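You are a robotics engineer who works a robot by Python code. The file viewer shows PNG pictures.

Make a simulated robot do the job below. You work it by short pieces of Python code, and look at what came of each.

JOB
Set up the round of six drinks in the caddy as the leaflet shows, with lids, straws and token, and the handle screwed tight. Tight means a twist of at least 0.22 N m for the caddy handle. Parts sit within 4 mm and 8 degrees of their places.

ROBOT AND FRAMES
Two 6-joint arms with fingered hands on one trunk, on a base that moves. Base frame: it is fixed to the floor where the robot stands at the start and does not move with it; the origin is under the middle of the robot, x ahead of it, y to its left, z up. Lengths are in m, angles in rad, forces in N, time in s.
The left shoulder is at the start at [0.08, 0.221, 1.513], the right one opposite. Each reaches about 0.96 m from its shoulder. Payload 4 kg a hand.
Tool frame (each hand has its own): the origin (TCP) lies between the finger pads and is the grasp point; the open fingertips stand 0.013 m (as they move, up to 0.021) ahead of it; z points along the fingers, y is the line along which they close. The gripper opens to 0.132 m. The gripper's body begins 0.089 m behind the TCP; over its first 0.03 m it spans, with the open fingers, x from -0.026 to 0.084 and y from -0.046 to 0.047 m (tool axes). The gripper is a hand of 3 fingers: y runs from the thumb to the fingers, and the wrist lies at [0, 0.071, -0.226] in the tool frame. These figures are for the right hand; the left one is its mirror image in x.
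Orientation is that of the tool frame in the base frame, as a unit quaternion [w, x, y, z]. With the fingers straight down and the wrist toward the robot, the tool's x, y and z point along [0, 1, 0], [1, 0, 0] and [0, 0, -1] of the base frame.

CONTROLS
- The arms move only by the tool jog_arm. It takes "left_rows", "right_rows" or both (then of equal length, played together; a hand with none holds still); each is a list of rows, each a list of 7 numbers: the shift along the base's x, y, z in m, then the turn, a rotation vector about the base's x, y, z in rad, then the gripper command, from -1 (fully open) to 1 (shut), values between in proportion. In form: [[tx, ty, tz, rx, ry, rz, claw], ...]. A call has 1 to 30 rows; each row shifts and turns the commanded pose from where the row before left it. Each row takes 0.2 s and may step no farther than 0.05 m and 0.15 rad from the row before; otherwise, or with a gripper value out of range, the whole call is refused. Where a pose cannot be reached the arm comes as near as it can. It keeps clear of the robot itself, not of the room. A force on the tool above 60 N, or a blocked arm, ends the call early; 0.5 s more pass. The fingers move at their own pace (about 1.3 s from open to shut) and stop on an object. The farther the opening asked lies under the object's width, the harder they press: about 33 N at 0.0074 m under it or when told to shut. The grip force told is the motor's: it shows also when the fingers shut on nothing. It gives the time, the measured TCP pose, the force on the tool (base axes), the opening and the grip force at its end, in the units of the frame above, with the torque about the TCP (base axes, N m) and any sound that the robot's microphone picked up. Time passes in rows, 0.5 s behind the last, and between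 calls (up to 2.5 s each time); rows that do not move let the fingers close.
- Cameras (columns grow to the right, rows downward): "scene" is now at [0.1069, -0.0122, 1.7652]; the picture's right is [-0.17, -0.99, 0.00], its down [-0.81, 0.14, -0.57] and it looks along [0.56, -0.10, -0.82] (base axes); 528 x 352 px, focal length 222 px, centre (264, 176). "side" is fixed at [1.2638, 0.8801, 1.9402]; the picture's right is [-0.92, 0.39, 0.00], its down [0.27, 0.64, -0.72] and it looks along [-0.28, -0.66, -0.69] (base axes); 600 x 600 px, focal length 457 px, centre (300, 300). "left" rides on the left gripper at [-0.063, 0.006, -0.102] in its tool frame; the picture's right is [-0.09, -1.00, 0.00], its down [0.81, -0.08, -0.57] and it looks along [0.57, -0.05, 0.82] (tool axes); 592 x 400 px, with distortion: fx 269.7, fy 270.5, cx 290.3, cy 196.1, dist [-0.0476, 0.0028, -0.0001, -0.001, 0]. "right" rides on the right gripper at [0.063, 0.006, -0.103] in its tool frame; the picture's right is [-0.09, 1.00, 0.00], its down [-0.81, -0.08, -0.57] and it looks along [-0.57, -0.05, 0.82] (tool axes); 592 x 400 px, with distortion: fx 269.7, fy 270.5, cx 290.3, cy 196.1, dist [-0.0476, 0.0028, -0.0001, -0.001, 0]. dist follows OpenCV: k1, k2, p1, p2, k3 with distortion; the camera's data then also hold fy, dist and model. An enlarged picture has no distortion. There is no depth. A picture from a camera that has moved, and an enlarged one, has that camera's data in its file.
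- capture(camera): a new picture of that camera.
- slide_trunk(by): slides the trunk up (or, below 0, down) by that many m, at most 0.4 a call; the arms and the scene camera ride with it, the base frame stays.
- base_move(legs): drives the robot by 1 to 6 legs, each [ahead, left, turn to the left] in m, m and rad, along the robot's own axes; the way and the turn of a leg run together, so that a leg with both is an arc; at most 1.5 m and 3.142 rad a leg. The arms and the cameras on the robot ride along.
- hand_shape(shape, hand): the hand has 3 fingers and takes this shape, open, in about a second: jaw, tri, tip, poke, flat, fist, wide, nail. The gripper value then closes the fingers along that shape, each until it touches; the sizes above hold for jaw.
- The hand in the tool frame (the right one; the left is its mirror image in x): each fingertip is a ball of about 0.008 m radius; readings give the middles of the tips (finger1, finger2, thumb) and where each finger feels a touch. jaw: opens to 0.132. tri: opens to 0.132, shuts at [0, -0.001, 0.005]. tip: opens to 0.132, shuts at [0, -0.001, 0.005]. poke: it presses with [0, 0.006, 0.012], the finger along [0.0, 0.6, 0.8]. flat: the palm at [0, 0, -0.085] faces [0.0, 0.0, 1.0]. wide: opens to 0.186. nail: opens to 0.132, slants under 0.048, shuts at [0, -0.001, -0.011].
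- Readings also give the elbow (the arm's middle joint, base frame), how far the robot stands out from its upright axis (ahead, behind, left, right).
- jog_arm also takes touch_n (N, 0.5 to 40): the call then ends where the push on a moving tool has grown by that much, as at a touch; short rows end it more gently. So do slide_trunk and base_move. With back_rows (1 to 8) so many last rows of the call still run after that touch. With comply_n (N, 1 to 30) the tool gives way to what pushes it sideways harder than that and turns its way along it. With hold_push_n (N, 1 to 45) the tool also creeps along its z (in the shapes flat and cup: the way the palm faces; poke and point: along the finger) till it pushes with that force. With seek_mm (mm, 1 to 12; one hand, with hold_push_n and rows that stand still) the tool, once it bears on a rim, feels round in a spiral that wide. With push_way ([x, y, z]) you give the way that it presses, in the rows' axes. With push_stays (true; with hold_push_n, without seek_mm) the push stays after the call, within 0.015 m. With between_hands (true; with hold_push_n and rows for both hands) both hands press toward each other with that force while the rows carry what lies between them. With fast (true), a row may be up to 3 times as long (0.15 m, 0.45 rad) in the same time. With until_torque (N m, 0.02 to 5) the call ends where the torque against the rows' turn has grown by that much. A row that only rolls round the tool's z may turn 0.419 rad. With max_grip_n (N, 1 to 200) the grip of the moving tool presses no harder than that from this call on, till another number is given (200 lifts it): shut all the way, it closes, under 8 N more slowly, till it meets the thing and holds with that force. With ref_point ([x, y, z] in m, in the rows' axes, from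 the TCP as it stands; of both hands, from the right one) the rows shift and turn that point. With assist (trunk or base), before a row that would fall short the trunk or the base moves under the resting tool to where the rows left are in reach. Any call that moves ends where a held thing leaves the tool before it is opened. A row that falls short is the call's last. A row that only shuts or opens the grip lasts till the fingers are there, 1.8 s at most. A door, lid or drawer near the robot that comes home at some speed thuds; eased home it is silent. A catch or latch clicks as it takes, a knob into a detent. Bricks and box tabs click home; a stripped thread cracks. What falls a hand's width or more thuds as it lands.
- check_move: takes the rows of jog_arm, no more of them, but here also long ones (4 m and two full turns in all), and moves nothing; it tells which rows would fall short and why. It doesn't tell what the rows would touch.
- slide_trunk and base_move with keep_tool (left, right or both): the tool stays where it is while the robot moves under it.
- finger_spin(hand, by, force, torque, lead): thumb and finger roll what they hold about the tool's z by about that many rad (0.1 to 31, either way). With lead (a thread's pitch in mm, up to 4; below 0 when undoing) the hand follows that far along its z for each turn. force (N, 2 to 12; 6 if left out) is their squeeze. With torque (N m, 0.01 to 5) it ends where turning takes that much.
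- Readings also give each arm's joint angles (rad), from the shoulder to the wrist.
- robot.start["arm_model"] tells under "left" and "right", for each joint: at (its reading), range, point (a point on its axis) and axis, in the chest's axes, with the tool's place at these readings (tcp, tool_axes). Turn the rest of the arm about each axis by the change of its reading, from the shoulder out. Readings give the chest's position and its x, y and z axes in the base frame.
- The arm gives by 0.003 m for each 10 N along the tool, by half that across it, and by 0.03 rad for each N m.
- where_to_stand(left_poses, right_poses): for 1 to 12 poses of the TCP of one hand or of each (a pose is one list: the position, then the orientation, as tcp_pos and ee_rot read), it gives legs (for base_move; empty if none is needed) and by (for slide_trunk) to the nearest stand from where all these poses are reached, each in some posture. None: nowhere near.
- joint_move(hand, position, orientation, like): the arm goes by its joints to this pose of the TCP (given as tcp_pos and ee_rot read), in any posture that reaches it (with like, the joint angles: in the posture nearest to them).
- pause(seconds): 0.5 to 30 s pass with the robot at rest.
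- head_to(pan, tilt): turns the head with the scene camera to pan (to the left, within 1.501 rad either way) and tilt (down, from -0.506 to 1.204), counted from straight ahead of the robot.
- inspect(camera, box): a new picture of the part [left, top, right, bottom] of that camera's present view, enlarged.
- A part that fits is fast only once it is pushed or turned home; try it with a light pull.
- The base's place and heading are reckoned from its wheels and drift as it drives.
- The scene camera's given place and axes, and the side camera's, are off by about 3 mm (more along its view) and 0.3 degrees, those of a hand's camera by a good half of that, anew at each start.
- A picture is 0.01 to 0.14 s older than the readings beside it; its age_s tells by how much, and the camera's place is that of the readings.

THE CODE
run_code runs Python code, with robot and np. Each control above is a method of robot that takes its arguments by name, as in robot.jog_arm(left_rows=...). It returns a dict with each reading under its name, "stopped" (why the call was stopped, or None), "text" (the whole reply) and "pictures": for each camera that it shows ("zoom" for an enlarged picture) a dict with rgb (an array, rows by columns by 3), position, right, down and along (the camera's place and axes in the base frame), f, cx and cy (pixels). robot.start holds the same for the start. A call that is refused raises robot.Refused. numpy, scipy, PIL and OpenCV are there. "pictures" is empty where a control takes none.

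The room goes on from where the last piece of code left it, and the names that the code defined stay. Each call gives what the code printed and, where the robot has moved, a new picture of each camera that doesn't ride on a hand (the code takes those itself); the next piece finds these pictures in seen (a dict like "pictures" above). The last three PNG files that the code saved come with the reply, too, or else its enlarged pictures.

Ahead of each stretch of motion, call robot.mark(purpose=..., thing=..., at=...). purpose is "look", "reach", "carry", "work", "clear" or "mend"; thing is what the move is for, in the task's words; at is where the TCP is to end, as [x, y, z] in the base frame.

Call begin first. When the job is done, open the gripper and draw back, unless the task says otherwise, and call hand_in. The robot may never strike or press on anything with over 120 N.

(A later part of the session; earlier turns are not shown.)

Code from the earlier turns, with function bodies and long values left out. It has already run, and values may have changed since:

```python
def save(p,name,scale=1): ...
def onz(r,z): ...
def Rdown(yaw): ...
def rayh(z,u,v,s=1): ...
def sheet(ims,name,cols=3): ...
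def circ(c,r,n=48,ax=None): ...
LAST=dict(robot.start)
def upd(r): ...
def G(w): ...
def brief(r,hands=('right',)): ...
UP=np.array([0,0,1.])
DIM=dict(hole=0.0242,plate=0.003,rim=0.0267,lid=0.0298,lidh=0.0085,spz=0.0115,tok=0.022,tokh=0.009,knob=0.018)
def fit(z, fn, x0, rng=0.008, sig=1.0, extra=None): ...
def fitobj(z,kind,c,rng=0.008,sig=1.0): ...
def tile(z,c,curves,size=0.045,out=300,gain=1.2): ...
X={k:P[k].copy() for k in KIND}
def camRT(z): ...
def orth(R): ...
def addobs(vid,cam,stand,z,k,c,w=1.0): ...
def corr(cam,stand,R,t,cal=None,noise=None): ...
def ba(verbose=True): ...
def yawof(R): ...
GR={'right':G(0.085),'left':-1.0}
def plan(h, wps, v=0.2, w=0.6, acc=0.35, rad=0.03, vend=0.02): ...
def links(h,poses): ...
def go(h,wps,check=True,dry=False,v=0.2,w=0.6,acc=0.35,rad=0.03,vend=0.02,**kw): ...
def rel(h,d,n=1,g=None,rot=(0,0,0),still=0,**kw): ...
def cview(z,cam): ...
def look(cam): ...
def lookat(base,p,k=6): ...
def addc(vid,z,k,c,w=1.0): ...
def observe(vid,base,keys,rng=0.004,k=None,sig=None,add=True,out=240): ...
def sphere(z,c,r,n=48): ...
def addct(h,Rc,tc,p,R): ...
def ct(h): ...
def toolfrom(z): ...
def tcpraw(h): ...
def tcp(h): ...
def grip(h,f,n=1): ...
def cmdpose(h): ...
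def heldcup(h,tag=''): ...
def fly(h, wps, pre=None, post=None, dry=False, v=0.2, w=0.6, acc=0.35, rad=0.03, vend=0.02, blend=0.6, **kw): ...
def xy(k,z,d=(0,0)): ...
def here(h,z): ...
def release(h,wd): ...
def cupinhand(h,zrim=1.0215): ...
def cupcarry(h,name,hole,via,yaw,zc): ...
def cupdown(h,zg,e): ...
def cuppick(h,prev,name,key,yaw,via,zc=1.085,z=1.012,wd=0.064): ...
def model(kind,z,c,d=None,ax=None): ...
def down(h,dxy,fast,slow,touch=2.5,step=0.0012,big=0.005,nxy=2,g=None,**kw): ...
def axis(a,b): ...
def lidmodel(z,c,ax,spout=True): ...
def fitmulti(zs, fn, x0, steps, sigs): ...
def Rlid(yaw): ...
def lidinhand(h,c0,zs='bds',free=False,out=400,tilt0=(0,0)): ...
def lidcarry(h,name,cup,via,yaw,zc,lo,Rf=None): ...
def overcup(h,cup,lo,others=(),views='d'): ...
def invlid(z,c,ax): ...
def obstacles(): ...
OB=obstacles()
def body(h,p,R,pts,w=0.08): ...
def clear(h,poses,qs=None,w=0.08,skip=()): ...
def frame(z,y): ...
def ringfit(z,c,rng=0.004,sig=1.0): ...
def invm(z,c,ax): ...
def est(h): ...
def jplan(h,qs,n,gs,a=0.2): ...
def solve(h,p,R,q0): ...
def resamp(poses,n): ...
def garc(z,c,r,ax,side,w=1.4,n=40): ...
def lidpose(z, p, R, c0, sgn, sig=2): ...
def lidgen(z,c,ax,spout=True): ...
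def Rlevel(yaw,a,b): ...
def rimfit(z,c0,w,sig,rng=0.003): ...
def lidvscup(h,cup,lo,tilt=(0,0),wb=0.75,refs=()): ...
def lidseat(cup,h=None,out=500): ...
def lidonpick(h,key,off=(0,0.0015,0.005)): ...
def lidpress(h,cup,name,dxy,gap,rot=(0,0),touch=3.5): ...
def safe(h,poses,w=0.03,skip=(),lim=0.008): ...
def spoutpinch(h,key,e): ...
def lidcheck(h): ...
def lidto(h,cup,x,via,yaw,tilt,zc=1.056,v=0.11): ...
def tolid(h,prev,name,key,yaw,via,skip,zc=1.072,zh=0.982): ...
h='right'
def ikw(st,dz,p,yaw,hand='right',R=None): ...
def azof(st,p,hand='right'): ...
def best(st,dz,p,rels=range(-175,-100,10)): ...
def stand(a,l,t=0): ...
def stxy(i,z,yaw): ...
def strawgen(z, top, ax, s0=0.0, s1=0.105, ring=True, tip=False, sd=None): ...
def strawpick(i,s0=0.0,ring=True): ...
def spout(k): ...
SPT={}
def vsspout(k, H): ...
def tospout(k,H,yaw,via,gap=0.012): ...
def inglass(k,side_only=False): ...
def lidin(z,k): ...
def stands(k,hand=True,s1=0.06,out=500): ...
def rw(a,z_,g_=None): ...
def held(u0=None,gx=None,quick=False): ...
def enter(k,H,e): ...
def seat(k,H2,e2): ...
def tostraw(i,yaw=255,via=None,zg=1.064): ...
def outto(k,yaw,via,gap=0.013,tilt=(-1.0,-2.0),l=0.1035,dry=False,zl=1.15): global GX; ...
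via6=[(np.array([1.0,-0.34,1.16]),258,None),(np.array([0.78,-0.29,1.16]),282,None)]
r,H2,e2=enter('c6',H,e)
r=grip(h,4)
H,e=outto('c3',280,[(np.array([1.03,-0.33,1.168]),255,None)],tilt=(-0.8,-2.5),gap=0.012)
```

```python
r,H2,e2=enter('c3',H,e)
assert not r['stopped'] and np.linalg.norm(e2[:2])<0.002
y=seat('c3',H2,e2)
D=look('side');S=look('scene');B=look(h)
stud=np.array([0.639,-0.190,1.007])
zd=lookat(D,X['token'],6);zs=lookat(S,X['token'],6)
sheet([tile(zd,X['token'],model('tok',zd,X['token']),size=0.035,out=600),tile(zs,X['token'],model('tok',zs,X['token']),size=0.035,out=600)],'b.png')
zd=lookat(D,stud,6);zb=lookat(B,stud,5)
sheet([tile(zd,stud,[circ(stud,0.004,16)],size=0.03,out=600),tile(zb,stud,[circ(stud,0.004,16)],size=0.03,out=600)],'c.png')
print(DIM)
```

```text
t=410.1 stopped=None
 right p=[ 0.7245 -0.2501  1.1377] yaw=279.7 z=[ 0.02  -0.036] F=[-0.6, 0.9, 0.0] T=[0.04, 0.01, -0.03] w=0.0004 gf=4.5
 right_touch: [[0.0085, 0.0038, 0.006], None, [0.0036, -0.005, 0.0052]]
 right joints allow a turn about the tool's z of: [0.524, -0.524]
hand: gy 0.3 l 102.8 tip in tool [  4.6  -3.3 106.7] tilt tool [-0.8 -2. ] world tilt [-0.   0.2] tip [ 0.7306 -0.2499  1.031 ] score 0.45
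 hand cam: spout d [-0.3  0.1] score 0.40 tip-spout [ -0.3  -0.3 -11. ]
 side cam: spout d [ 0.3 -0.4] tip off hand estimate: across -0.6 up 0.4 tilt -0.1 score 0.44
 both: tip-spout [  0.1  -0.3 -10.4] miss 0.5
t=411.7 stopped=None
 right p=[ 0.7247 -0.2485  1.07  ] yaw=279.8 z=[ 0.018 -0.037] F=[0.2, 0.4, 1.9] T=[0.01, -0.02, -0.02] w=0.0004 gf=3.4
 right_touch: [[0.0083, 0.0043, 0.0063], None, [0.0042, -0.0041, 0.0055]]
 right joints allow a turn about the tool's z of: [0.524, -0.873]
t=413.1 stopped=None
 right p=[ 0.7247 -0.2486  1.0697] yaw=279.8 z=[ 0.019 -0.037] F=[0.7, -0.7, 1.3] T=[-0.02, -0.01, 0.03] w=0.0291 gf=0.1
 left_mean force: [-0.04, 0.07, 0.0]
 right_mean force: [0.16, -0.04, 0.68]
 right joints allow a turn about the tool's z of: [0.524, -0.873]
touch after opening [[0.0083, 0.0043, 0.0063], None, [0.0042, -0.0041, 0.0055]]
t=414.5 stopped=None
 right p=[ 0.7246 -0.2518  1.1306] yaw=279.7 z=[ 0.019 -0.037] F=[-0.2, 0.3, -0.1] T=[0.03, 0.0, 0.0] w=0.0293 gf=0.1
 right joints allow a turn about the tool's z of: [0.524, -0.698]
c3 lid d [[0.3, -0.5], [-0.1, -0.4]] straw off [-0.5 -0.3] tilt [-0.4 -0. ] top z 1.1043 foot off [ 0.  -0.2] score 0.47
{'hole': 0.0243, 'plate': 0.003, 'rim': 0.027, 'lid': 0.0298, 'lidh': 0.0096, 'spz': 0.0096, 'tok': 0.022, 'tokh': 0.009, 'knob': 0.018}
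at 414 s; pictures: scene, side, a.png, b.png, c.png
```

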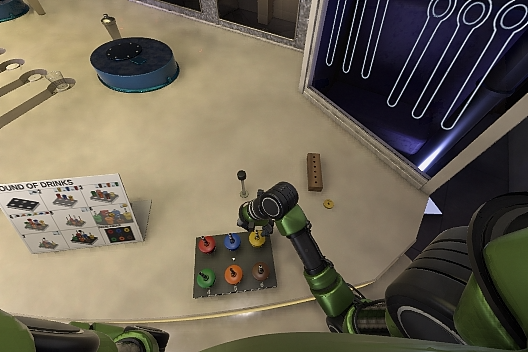

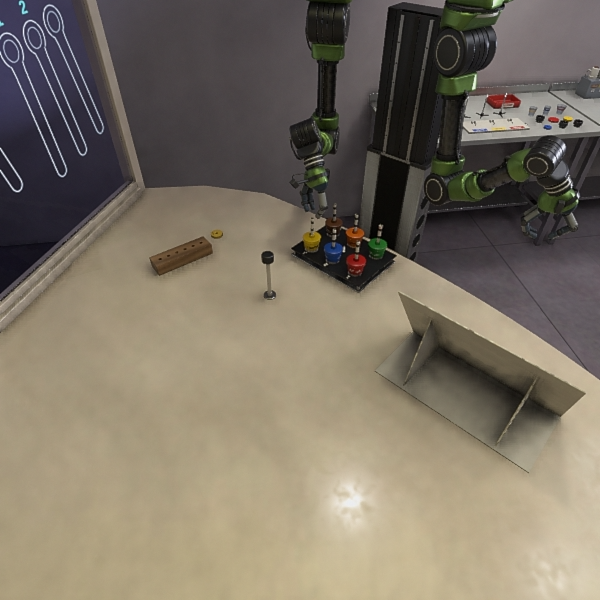

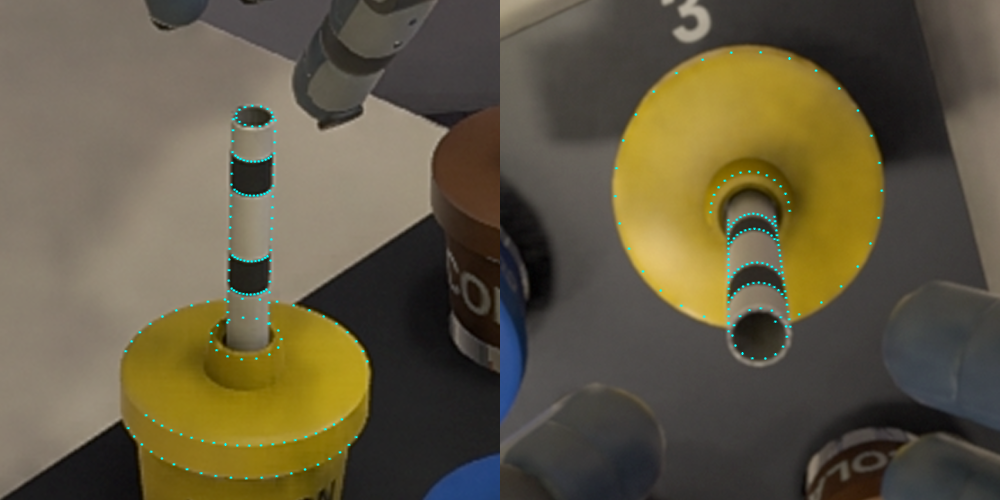

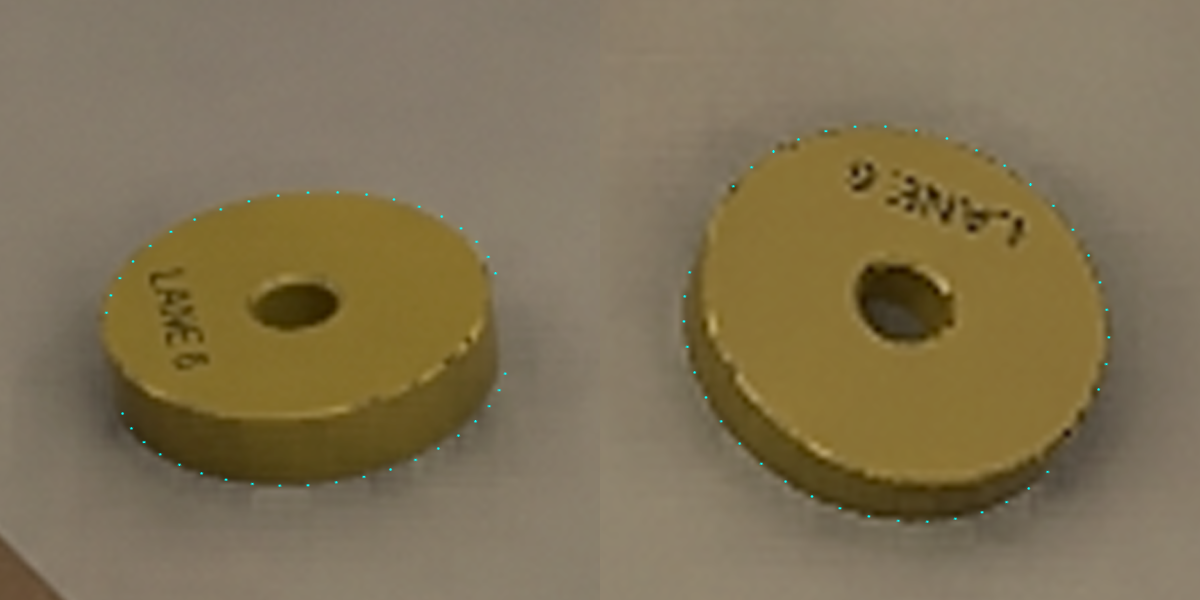

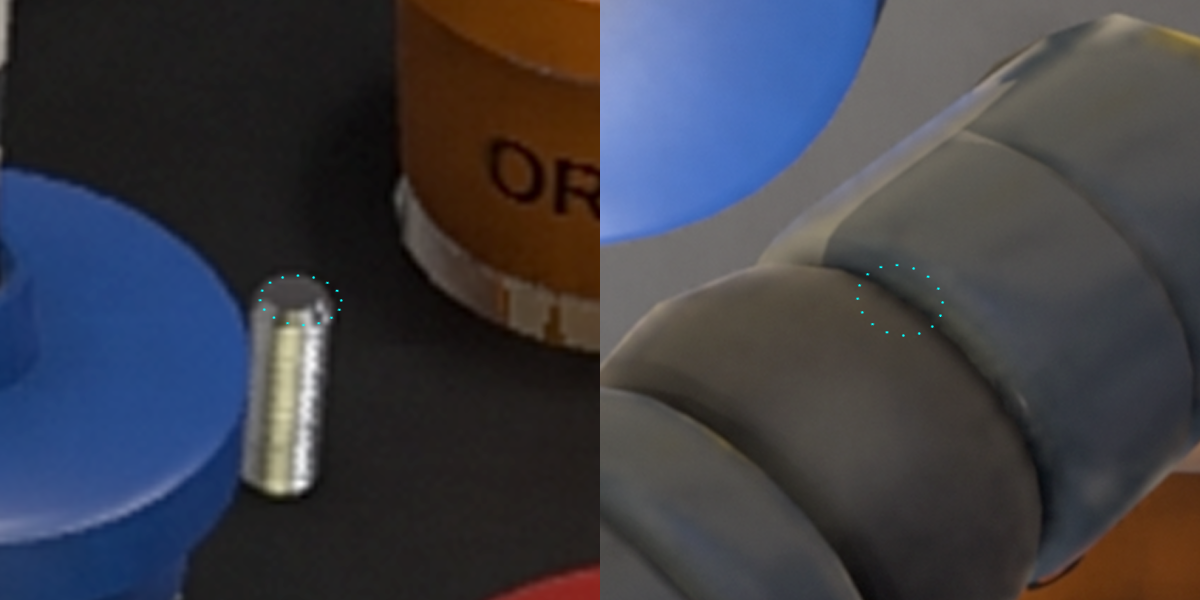

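```python
TG=np.array([0,0.0008,0]);yaw=262;d=-(Rdown(np.radians(yaw))@TG)[:2]
robot.mark(purpose='reach',thing='token',at=xy('token',0.951,d))
wp=[(np.array([0.80,-0.32,1.135]),272,G(0.06)),(np.array(xy('token',1.03,d)),yaw,G(0.12))]
fly(h,wp,v=0.25,rad=0.08)
r=upd(robot.hand_shape(shape='nail',hand='right'));GR[h]=-1.0;brief(r)
wp=[(np.array(xy('token',1.005,d)),yaw,G(0.049)),(np.array(xy('token',0.975,d)),yaw,G(0.049))]
fly(h,wp,v=0.05,rad=0.01);print(LAST['right_fingertips'],LAST['chest position'])
p,R=tcp(h);B=look(h);z=lookat(B,X['token'],2.5);save(z,'a.png',2)
zd=lookat(look('side'),p+[0,0,0.07],6);save(zd,'b.png',2)
zs=lookat(look('scene'),p+[0,0,0.07],5);save(zs,'c.png',2.5)
```

```text
rows 12 ikerr 0.0001 q3 1.62 2.28 q5 -1.72 q6 2.45 low elbow [ 0.5534 -0.551   1.2072]
t=418.0 stopped=None
 right p=[ 1.0029 -0.4898  1.0302] yaw=262.2 z=[0.002 0.005] F=[-0.3, -0.2, -0.5] T=[0.0, -0.01, 0.0] w=0.1205 gf=0.1
 right joints allow a turn about the tool's z of: [1.047, -0.524]
 miss(mm) [1.  0.4 0.2] meas-cmd [ 0.8 -0.6  0.4]
t=418.9 stopped=None
 right p=[ 1.0028 -0.4895  1.0302] yaw=262.2 z=[0.002 0.005] F=[1.2, 0.0, -0.4] T=[-0.01, 0.02, -0.03] w=0.1311 gf=0.2
rows 6 ikerr 0.0000 q3 1.48 1.61 q5 -1.64 q6 1.78 low elbow [ 0.6487 -0.5544  1.2182]
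t=420.6 stopped=None
 right p=[ 1.0047 -0.4902  0.9755] yaw=261.7 z=[ 0.001 -0.002] F=[0.8, 0.6, -0.5] T=[-0.01, 0.02, 0.02] w=0.0492 gf=0.1
 right joints allow a turn about the tool's z of: [1.047, -0.873]
 miss(mm) [ 2.8 -0.1  0.5] meas-cmd [ 2.4 -0.5  0.3]
[[0.0121, 0.0319, -0.0096], [-0.0121, 0.0321, -0.0101], [0.0005, -0.0328, -0.0107]] [0.3838, -0.3932, 1.5825]
at 421 s; pictures: scene, side, a.png, b.png, c.png
```

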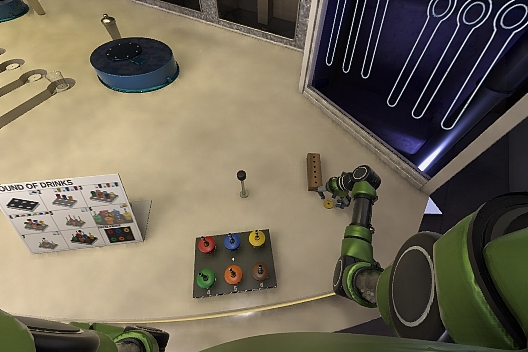

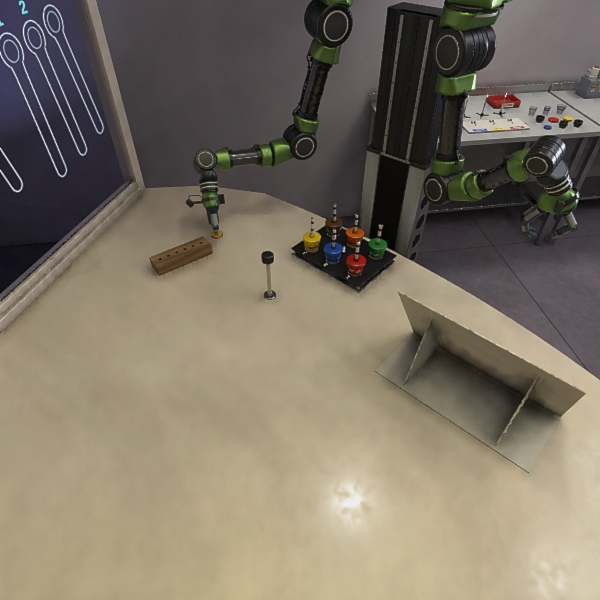

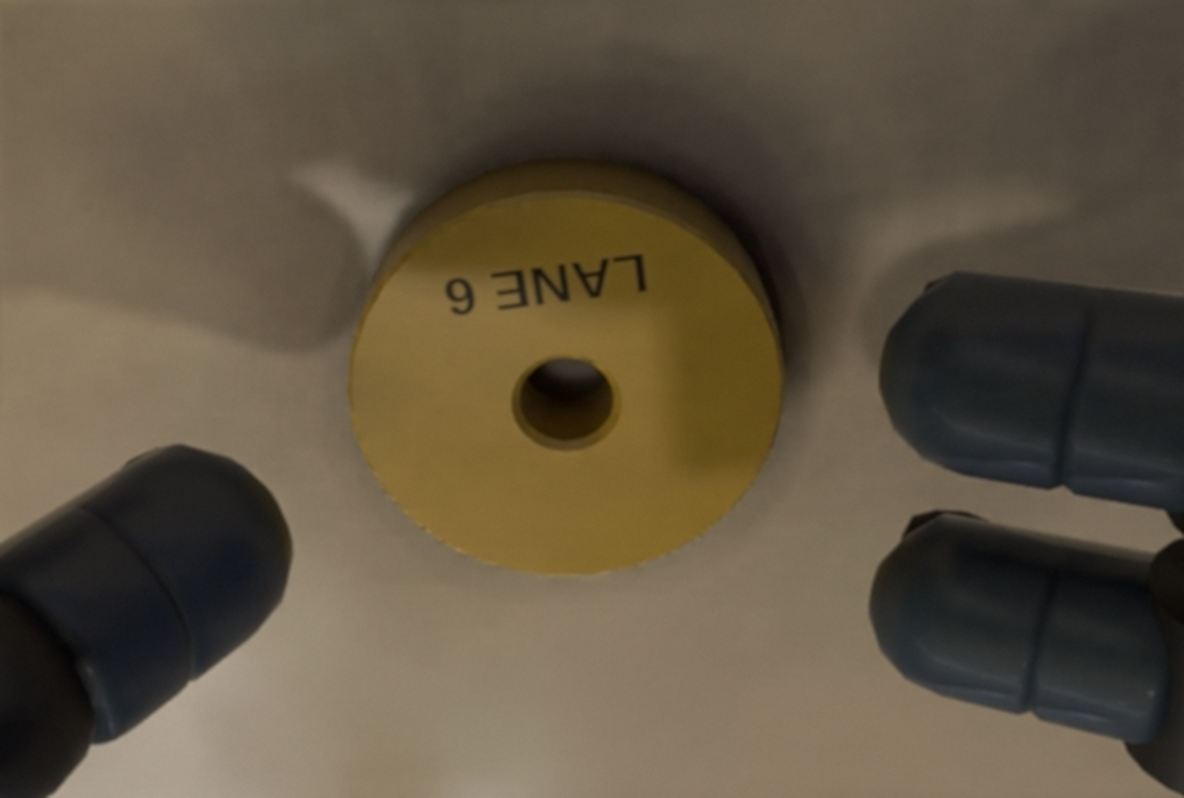

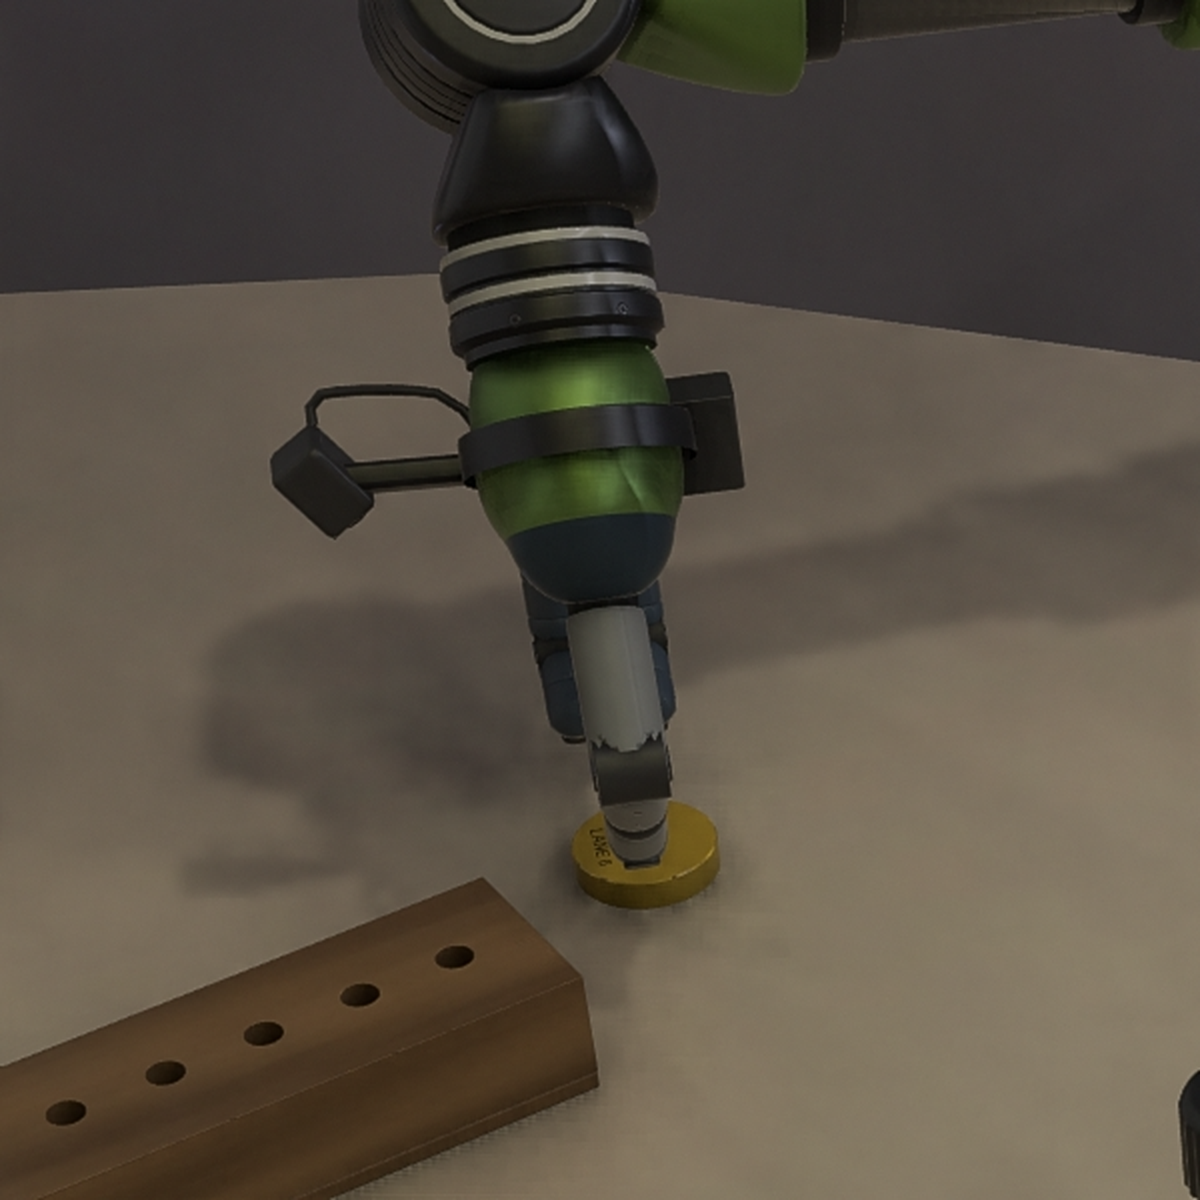

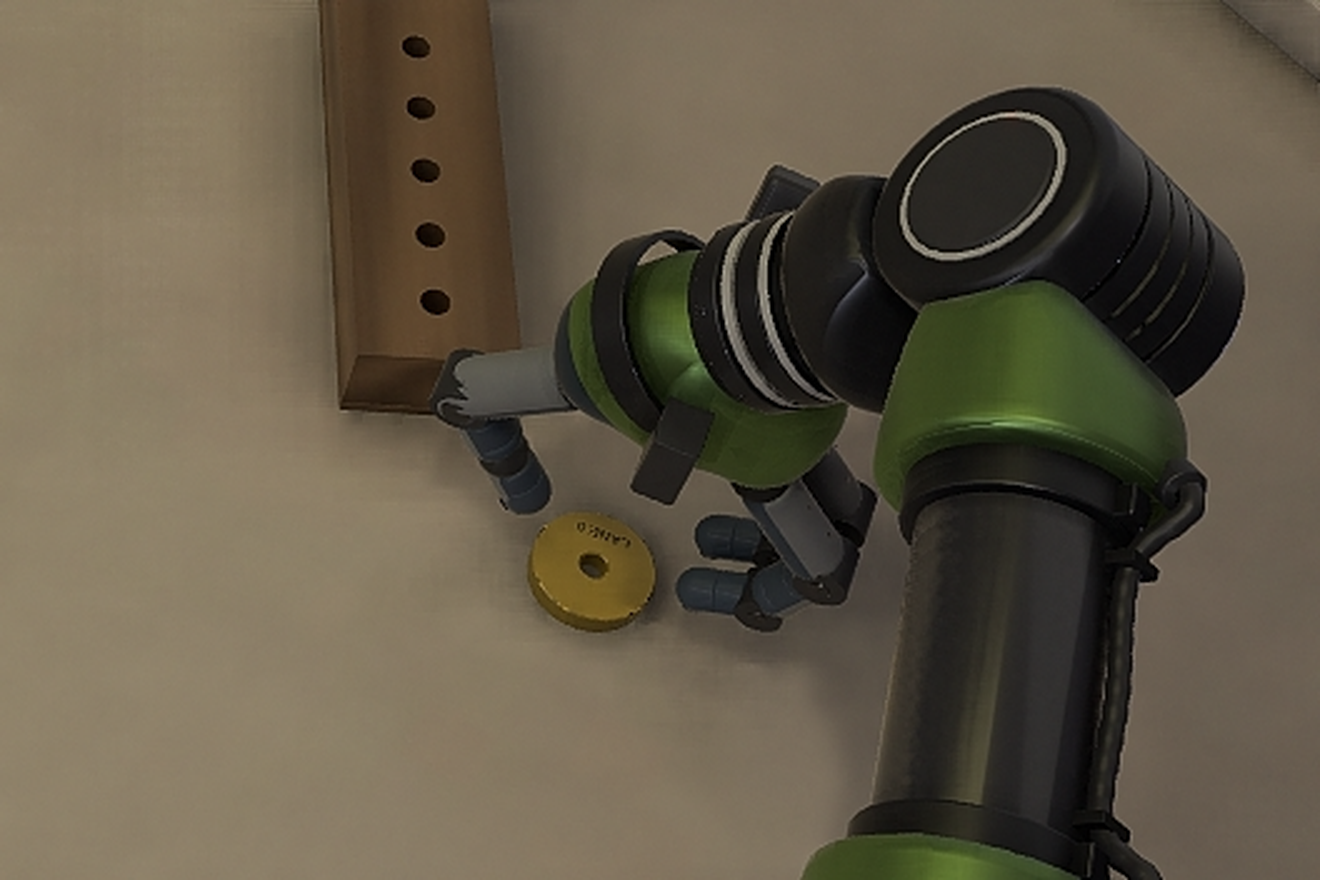

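```python
def intool(r_,axn,val):
    o,d=r_;o=R.T@(o-p);d=R.T@d;return np.round((o+d*(val-o[axn])/d[axn])*1000,1)
for nm,uv,yv in [('cam low corner',(335,538),-0.006),('cam out corner',(272,472),-0.006),('cam in corner',(373,500),-0.006),('cam top',(312,425),0.018),('rod under',(410,490),0.004),('box low in',(684,495),-0.005),('box low out',(745,487),-0.005),('palm low',(605,602),-0.035)]:
    print(nm,intool(rayh(zd,*uv,2),1,yv))
for nm,uv,xv in [('f2 knuckle1',(760,622),-0.0245),('f2 knuckle2',(820,592),-0.025),('thumb knuckle',(452,408),-0.011),('f2 k1 rim',(782,622),-0.0245),('f2 k2 rim',(847,590),-0.025),('thumb rim',(431,400),-0.011),('box corner',(633,490),-0.047),('box corner2',(668,505),-0.047)]:
    print(nm,intool(rayh(zs,*uv,2.5),0,xv))
print('thumb knuckle sides',intool(rayh(zd,594,770,2),1,-0.07),intool(rayh(zd,672,765,2),1,-0.07))
# token
def tokgen(z,c,ax,r=None,t=None,rh=0.0047):
    r=r or TK['r'];t=t or TK['t']
    return [(garc(z,c,r,ax,'f',1.45),'e'),(garc(z,c-ax*t,r,ax,'n',1.15),'e'),(garc(z,c,r-0.0003,ax,'n',0.9,20),'e'),(garc(z,c-ax*0.0007,rh,ax,'f',1.6,20),'e')]
TK=dict(r=0.022,t=0.0095)
zt=[lookat(B,X['token'],3.0),lookat(look('scene'),X['token'],6)]
for z_,sg in zip(zt,(1.5,1.0)):
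    y,s=fitmulti([z_],lambda z,y:tokgen(z,np.r_[y[:2],0.9606],UP,y[2],y[3],y[4]),[*X['token'][:2],0.022,0.0095,0.0047],[.0005,.0005,.0003,.0005,.0002],[sg]);print(z_['cam'],np.round(y,4),round(s,2))
    if z_['cam']=='right': yt=y.copy()
c=np.r_[yt[:2],0.9606];print('token in tool',np.round(R.T@(c-p)*1000,1))
sheet([tile(zt[0],c,tokgen(zt[0],c,UP,*yt[2:]),size=0.03,out=700),tile(zt[1],c,tokgen(zt[1],np.r_[y[:2],0.9606],UP,*y[2:]),size=0.03,out=700)],'a.png')
zd2=lookat(look('side'),np.array([1.1,-0.41,0.989]),6)
for uv in [(483,878),(583,977)]: print('block corner',np.round(onz(rayh(zd,*uv,2),0.989),4))
```

```text
cam low corner [  71.4   -6.  -107.8]
cam out corner [  85.1   -6.  -131.4]
cam in corner [  59.    -6.  -118.4]
cam top [  72.4   18.  -130.4]
rod under [  48.5    4.  -114. ]
box low in [ -27.7   -5.  -106.5]
box low out [ -45.3   -5.  -106.5]
palm low [ -0.1 -35.  -93.7]
f2 knuckle1 [-24.5  55.  -27.5]
f2 knuckle2 [-25.   65.5 -59.7]
thumb knuckle [-11.  -64.8 -57.7]
f2 k1 rim [-24.5  60.9 -32.9]
f2 k2 rim [-25.   72.1 -66.9]
thumb rim [-11.  -72.3 -57.5]
box corner [ -47.    -3.3 -107.6]
box corner2 [ -47.     8.1 -107.2]
thumb knuckle sides [ 11.  -70.  -61.7] [-10.9 -70.  -59.7]
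right [ 1.0028 -0.4884  0.0221  0.0084  0.0051] 0.31
scene [ 1.0015 -0.4907  0.0219  0.0087  0.0052] 0.39
token in tool [-2.1 -1.6 14.9]
block corner [ 1.0577 -0.4512  0.989 ]
block corner [ 1.0428 -0.3935  0.989 ]
at 421 s; pictures: a.png
```

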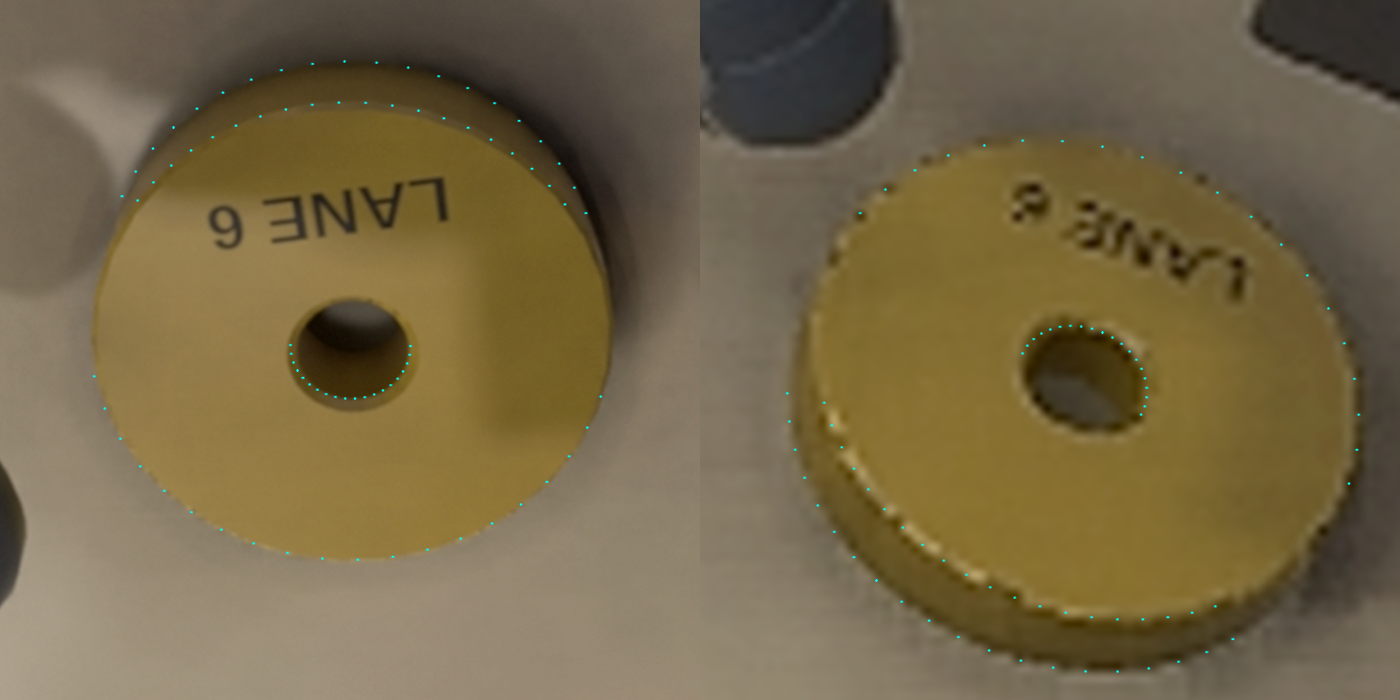

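```python
TK=dict(r=0.022,t=0.0087)
def tokpose(x0=None,name=None):
    # token in the tool: middle of the top face and tilt
    p,R=tcp(h);B=look(h);x0=np.array([0,0.001,-0.0105,0,0]) if x0 is None else np.array(x0)
    z=lookat(B,p+R@x0[:3],2.4);fn=lambda z,x:tokgen(z,p+R@x[:3],-R@axis(x[3],x[4]),rh=0.005)
    y0,_=fit(z,lambda y:fn(z,np.r_[y,x0[2:]]),x0[:2],0.003,1.5)
    x,s=fitmulti([z],fn,np.r_[y0,x0[2:]],[.0005]*3+[.012]*2,[1.5])
    print('token in tool',np.round(x[:3]*1000,1),'tilt',np.round(np.degrees(x[3:]),1),'score %.2f'%s,'tips',LAST['right_fingertips'])
    return x,tile(z,p+R@x[:3],fn(z,x),size=0.04,out=600),z
e=(R@np.array([-0.0021,-0.0024,0]))[:2]
r=down(h,e,est(h)[0][2]-0.955,0.010,touch=2.5,big=0.005)
x,t1,_=tokpose([0,0.001,-0.0105,0,0]);sheet([t1],'a.png')
assert r['stopped'] and est(h)[0][2]<0.954 and np.linalg.norm(x[:2]-TG[:2])<0.003
g=GR[h];r=upd(robot.jog_arm(right_rows=[[0,0,0,0,0,0,g]]+[[0,0,0,0,0,0,1.0]],hold_push_n=3,max_grip_n=4));GR[h]=1.0;brief(r)
x,t2,_=tokpose(x);sheet([t1,t2],'a.png')
```

```text
t=423.9 stopped=stopped in row 14 (right hand): the force on the tool changed by as much as was asked; the commanded pose now lies on the row's line, as far along as the tool got
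 right p=[ 1.0016 -0.4888  0.9492] yaw=261.7 z=[ 0.002 -0.003] F=[0.5, 0.1, 1.4] T=[0.07, 0.01, 0.02] w=0.0485 gf=0.0
 right_touch: [None, None, [-0.0024, -0.0332, -0.0013]]
 right joints allow a turn about the tool's z of: [1.047, -1.047]
 stopped in row 14 (right hand): the force on the tool changed by as much as was asked; the commanded pose now lies on the row's line, as far along as the tool got
token in tool [  0.5   1.1 -12.3] tilt [-0.1  1.6] score 0.32 tips [[0.0121, 0.0319, -0.0096], [-0.0116, 0.033, -0.0105], [0.0002, -0.0332, -0.0118]]
t=425.4 stopped=None
 right p=[ 1.0011 -0.4883  0.9487] yaw=261.7 z=[ 0.003 -0.003] F=[-0.5, 1.3, 3.0] T=[0.04, -0.02, 0.01] w=0.0372 gf=3.5
 left_mean force: [0.1, 0.02, 0.16]
 right_mean force: [0.1, 0.24, 2.02]
 right_touch: [[0.0106, 0.0209, -0.0108], [-0.0105, 0.0215, -0.0106], [-0.0009, -0.0235, -0.0077]]
 right joints allow a turn about the tool's z of: [1.047, -1.047]
token in tool [  0.9   1.4 -12.1] tilt [-1.4 -0.7] score 0.31 tips [[0.0122, 0.0277, -0.0098], [-0.0122, 0.0268, -0.0108], [-0.0006, -0.0278, -0.012]]
at 425 s; pictures: scene, side, a.png
```

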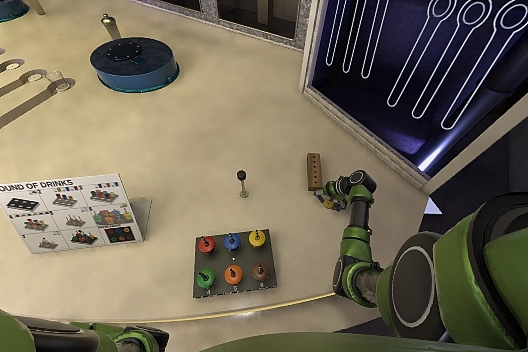

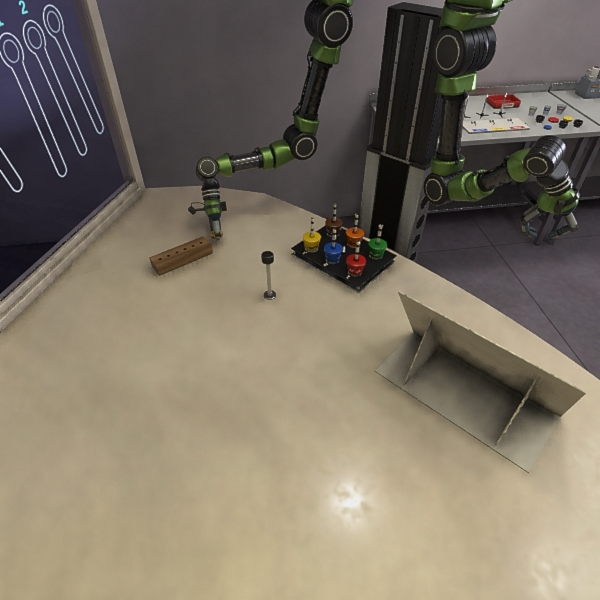

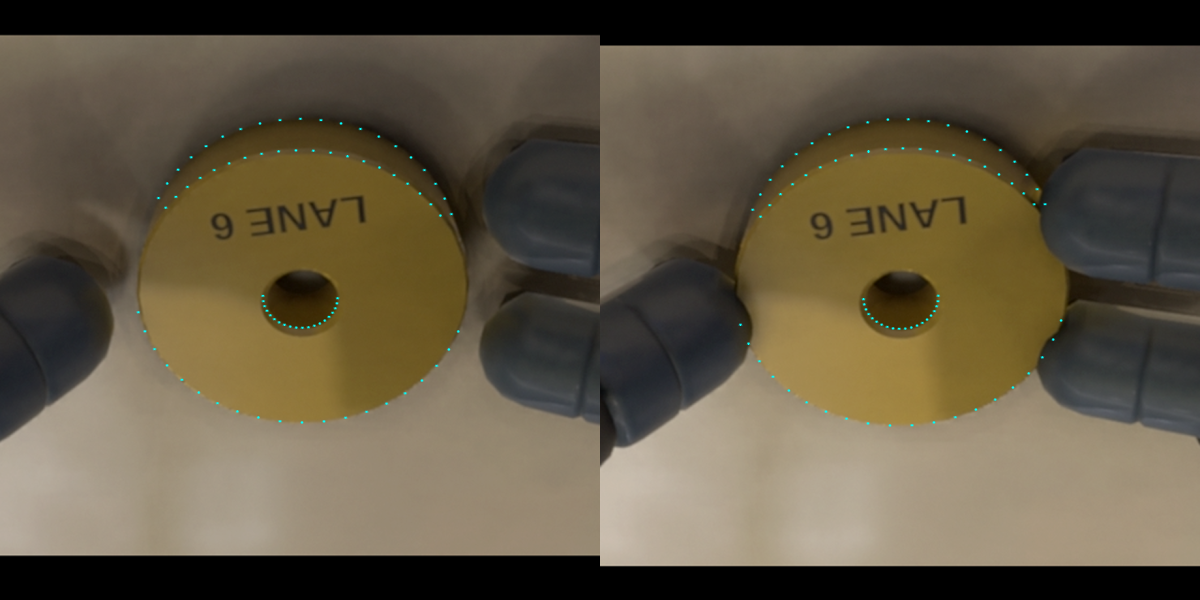

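```python
STUD=np.array([0.639,-0.190,1.007])
robot.mark(purpose='carry',thing='token',at=[0.639,-0.19,1.0])
r=upd(robot.jog_arm(right_rows=[[0,0,0.004,0,0,0,1.0],[0,0,0.007,0,0,0,1.0]],max_grip_n=3));brief(r)
x1,t1,z1=tokpose(x)
zd=lookat(look('side'),tcp(h)[0],6);p,R=tcp(h);c=p+R@x1[:3]
sheet([t1,tile(zd,c,tokgen(zd,c,-R@axis(x1[3],x1[4]),rh=0.005),size=0.04,out=600)],'a.png')
```

```text
t=426.4 stopped=None
 right p=[ 1.0012 -0.4881  0.9586] yaw=261.8 z=[ 0.003 -0.006] F=[0.4, 0.0, -1.1] T=[0.02, 0.0, 0.01] w=0.0379 gf=2.7
 right_touch: [[0.0096, 0.0216, -0.0112], [-0.0104, 0.02, -0.0118], [0.0, -0.0215, -0.011]]
 right joints allow a turn about the tool's z of: [1.047, -0.873]
token in tool [  1.4   1.1 -13.2] tilt [0.1 0.7] score 0.32 tips [[0.0122, 0.0277, -0.0098], [-0.0122, 0.0268, -0.0108], [-0.0006, -0.0278, -0.012]]
at 426 s; pictures: scene, side, a.png
```

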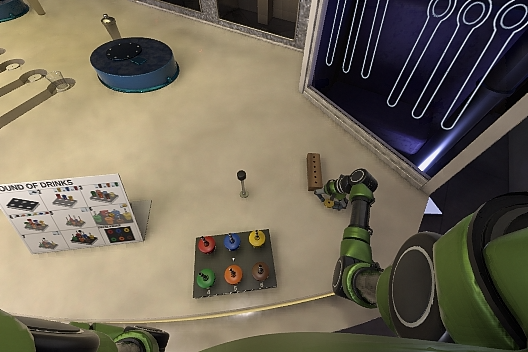

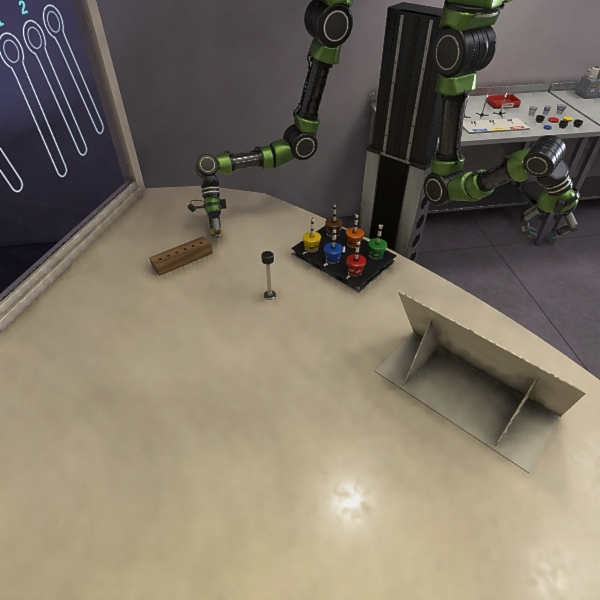

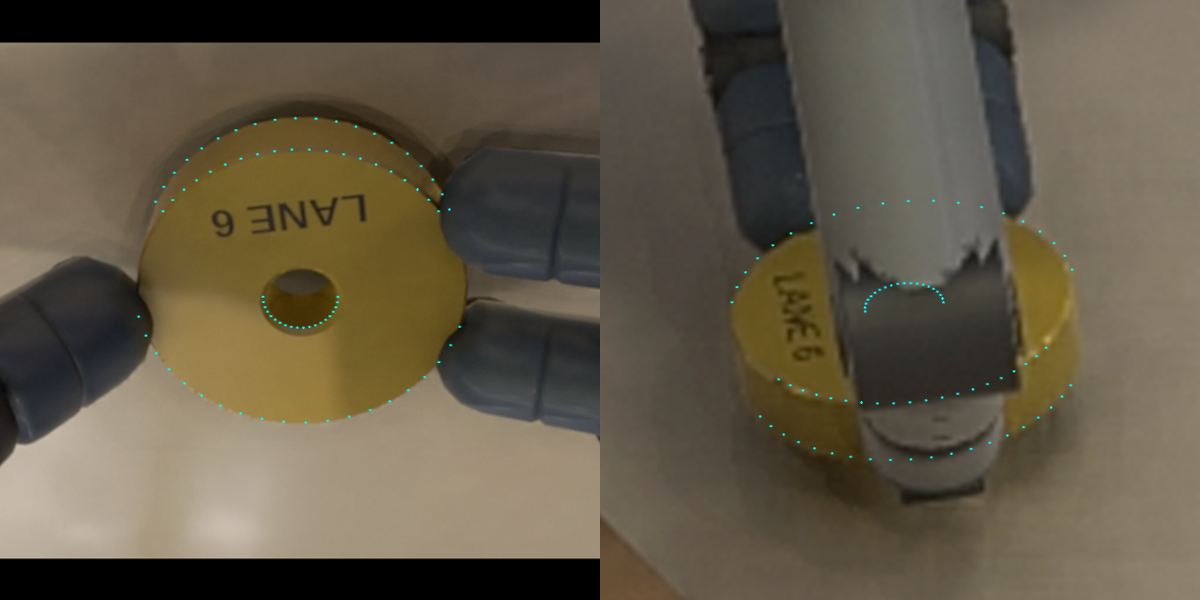

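```python
def studgen(z,c,r=0.004):
    v=z['position']-c;e1=v*[1,1,0];e1=e1/np.linalg.norm(e1);e2=np.cross(UP,e1);ss=np.linspace(0.001,0.02,20)
    return [(c+sg*r*e2-np.outer(ss,UP),'e') for sg in(1,-1)]+[(garc(z,c-[0,0,0.0004],r-0.0004,UP,'f',1.4,20),'e'),(garc(z,np.r_[c[:2],0.985],r,UP,'n',1.2,14),'e')]
zd=lookat(look('side'),STUD,6);zs=lookat(look('scene'),STUD,6)
y,s=fitmulti([zd,zs],lambda z,y:studgen(z,np.array(y)),STUD,[.0004]*3,[1.0,1.0]);print('stud',np.round(y,4),round(s,2),'mid of lids',np.round(np.mean([SPT[k] for k in SPT],0),4))
STUD=np.array(y)
sheet([tile(zd,STUD,studgen(zd,STUD),size=0.025,out=500),tile(zs,STUD,studgen(zs,STUD),size=0.025,out=500)],'b.png')
for k in SPT:
    for z_ in np.arange(1.03,1.1,0.01): OB.append(('s'+k,np.r_[SPT[k][:2],z_+0.004],0.005))
OB[:]=[o for o in OB if o[0]!='straws']
ch=np.array([np.cos(np.radians(295.6)),np.sin(np.radians(295.6)),0])
fly(h,[(np.array([0.81,-0.415,0.972]),268,None)],v=0.14,acc=0.2)
x2,t2,z2=tokpose(x1);sheet([t1,t2],'a.png')
```

```text
stud [ 0.6393 -0.1913  1.0068] 0.46 mid of lids [ 0.639  -0.1914  1.042 ]
rows 11 ikerr 0.0001 q3 1.46 1.95 q5 -1.51 q6 1.83 low elbow [ 0.5559 -0.5524  1.206 ]
t=429.1 stopped=None
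 right p=[ 0.8101 -0.4146  0.9735] yaw=268.1 z=[-0.004  0.004] F=[-1.2, -0.1, 0.5] T=[-0.03, 0.0, 0.01] w=0.0379 gf=3.2
 right_touch: [[0.0106, 0.0197, -0.0109], [-0.0108, 0.0198, -0.0109], [-0.0006, -0.0214, -0.0108]]
 right joints allow a turn about the tool's z of: [0.873, -0.873]
 miss(mm) [0.1 0.4 1.5] meas-cmd [-0.7 -0.1  1. ]
token in tool [  1.2   1.1 -12.9] tilt [0.  0.2] score 0.30 tips [[0.0122, 0.0277, -0.0098], [-0.0122, 0.0268, -0.0108], [-0.0006, -0.0278, -0.012]]
at 429 s; pictures: scene, side, b.png, a.png
```

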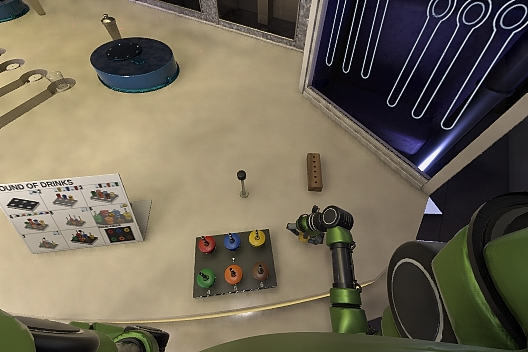

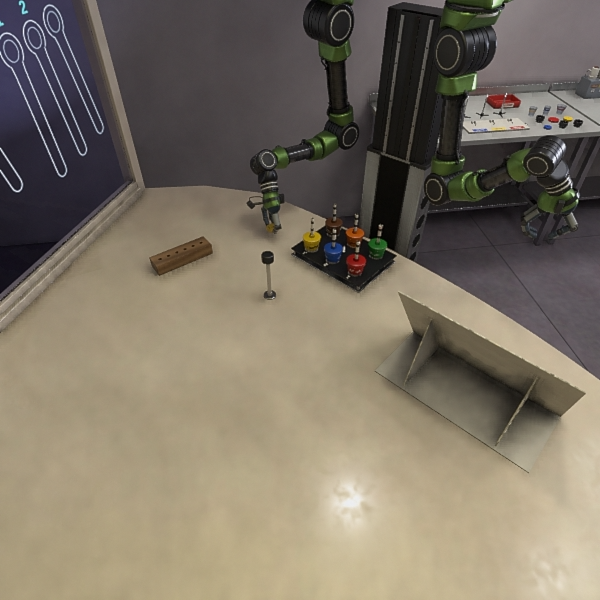

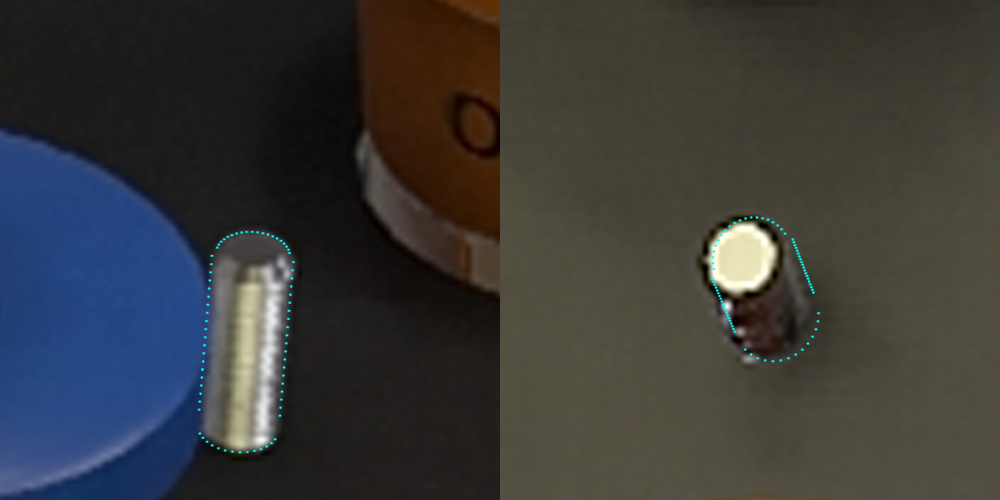

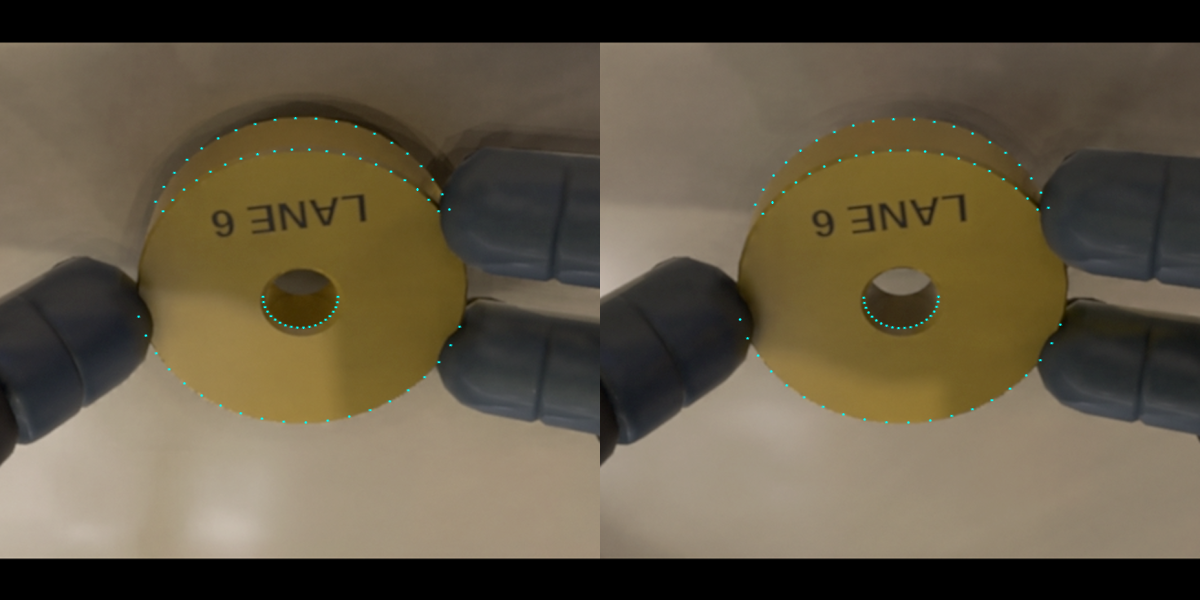

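```python
STUD=np.array([0.6391,-0.1912,1.0068]);TL=np.array([0.0005,0.0011,0]);yaw=286;o=Rdown(np.radians(yaw))@TL
wp=[(np.array([0.752,-0.392,1.052]),278,None),(np.r_[(STUD+0.165*ch)[:2],1.068],286,None),(np.r_[(STUD-o)[:2],1.072],yaw,None)]
safe(h,plan(h,wp,v=0.13,acc=0.2,rad=0.035),w=0.04,lim=0.003)
fly(h,wp,v=0.13,acc=0.2,rad=0.035)
x3,t3,z3=tokpose(x2)
p,R=tcp(h);B=look(h);zb=lookat(B,STUD,4.0)
sheet([t3,tile(zb,STUD,studgen(zb,STUD),size=0.025,out=600)],'a.png')
for k in ('c2','c5'):
    z=lookat(B,SPT[k],2.5);c,cv=lidin(z,k);print(k,np.round((c-SPT[k])*1000,1))
save(B,'b.png',2)
```

```text
clearances {'c3': (0.045, 7, 6), 'sc3': (0.026, 6, 8), 'sc6': (0.02, 12, 9), 'c6': (0.039, 9, 7), 'sc2': (0.027, 10, 8), 'sc5': (0.034, 15, 7), 'c5': (0.043, 13, 7), 'sc1': (0.034, 15, 8)}
rows 16 ikerr 0.0001 q3 1.98 2.28 q5 -1.6 q6 2.55 low elbow [ 0.5455 -0.5699  1.206 ]
t=433.5 stopped=None
 right p=[ 0.639  -0.1906  1.0741] yaw=285.9 z=[-0.001  0.004] F=[-0.6, -1.1, 0.7] T=[0.0, 0.0, 0.01] w=0.0379 gf=3.2
 right_touch: [[0.0096, 0.0214, -0.0109], [-0.0101, 0.0198, -0.0116], [-0.0002, -0.0215, -0.0107]]
 right joints allow a turn about the tool's z of: [0.349, -1.047]
 miss(mm) [ 0.7 -0.3  2.1] meas-cmd [-0.  -0.9  1.9]
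token in tool [  1.4   1.3 -12.5] tilt [-2.1 -0.6] score 0.38 tips [[0.0122, 0.0277, -0.0098], [-0.0122, 0.0268, -0.0108], [-0.0006, -0.0278, -0.012]]
c2 [-1.1  0.5  0. ]
c5 [-2.4 -0.3  0. ]
at 433 s; pictures: scene, side, a.png, b.png
```

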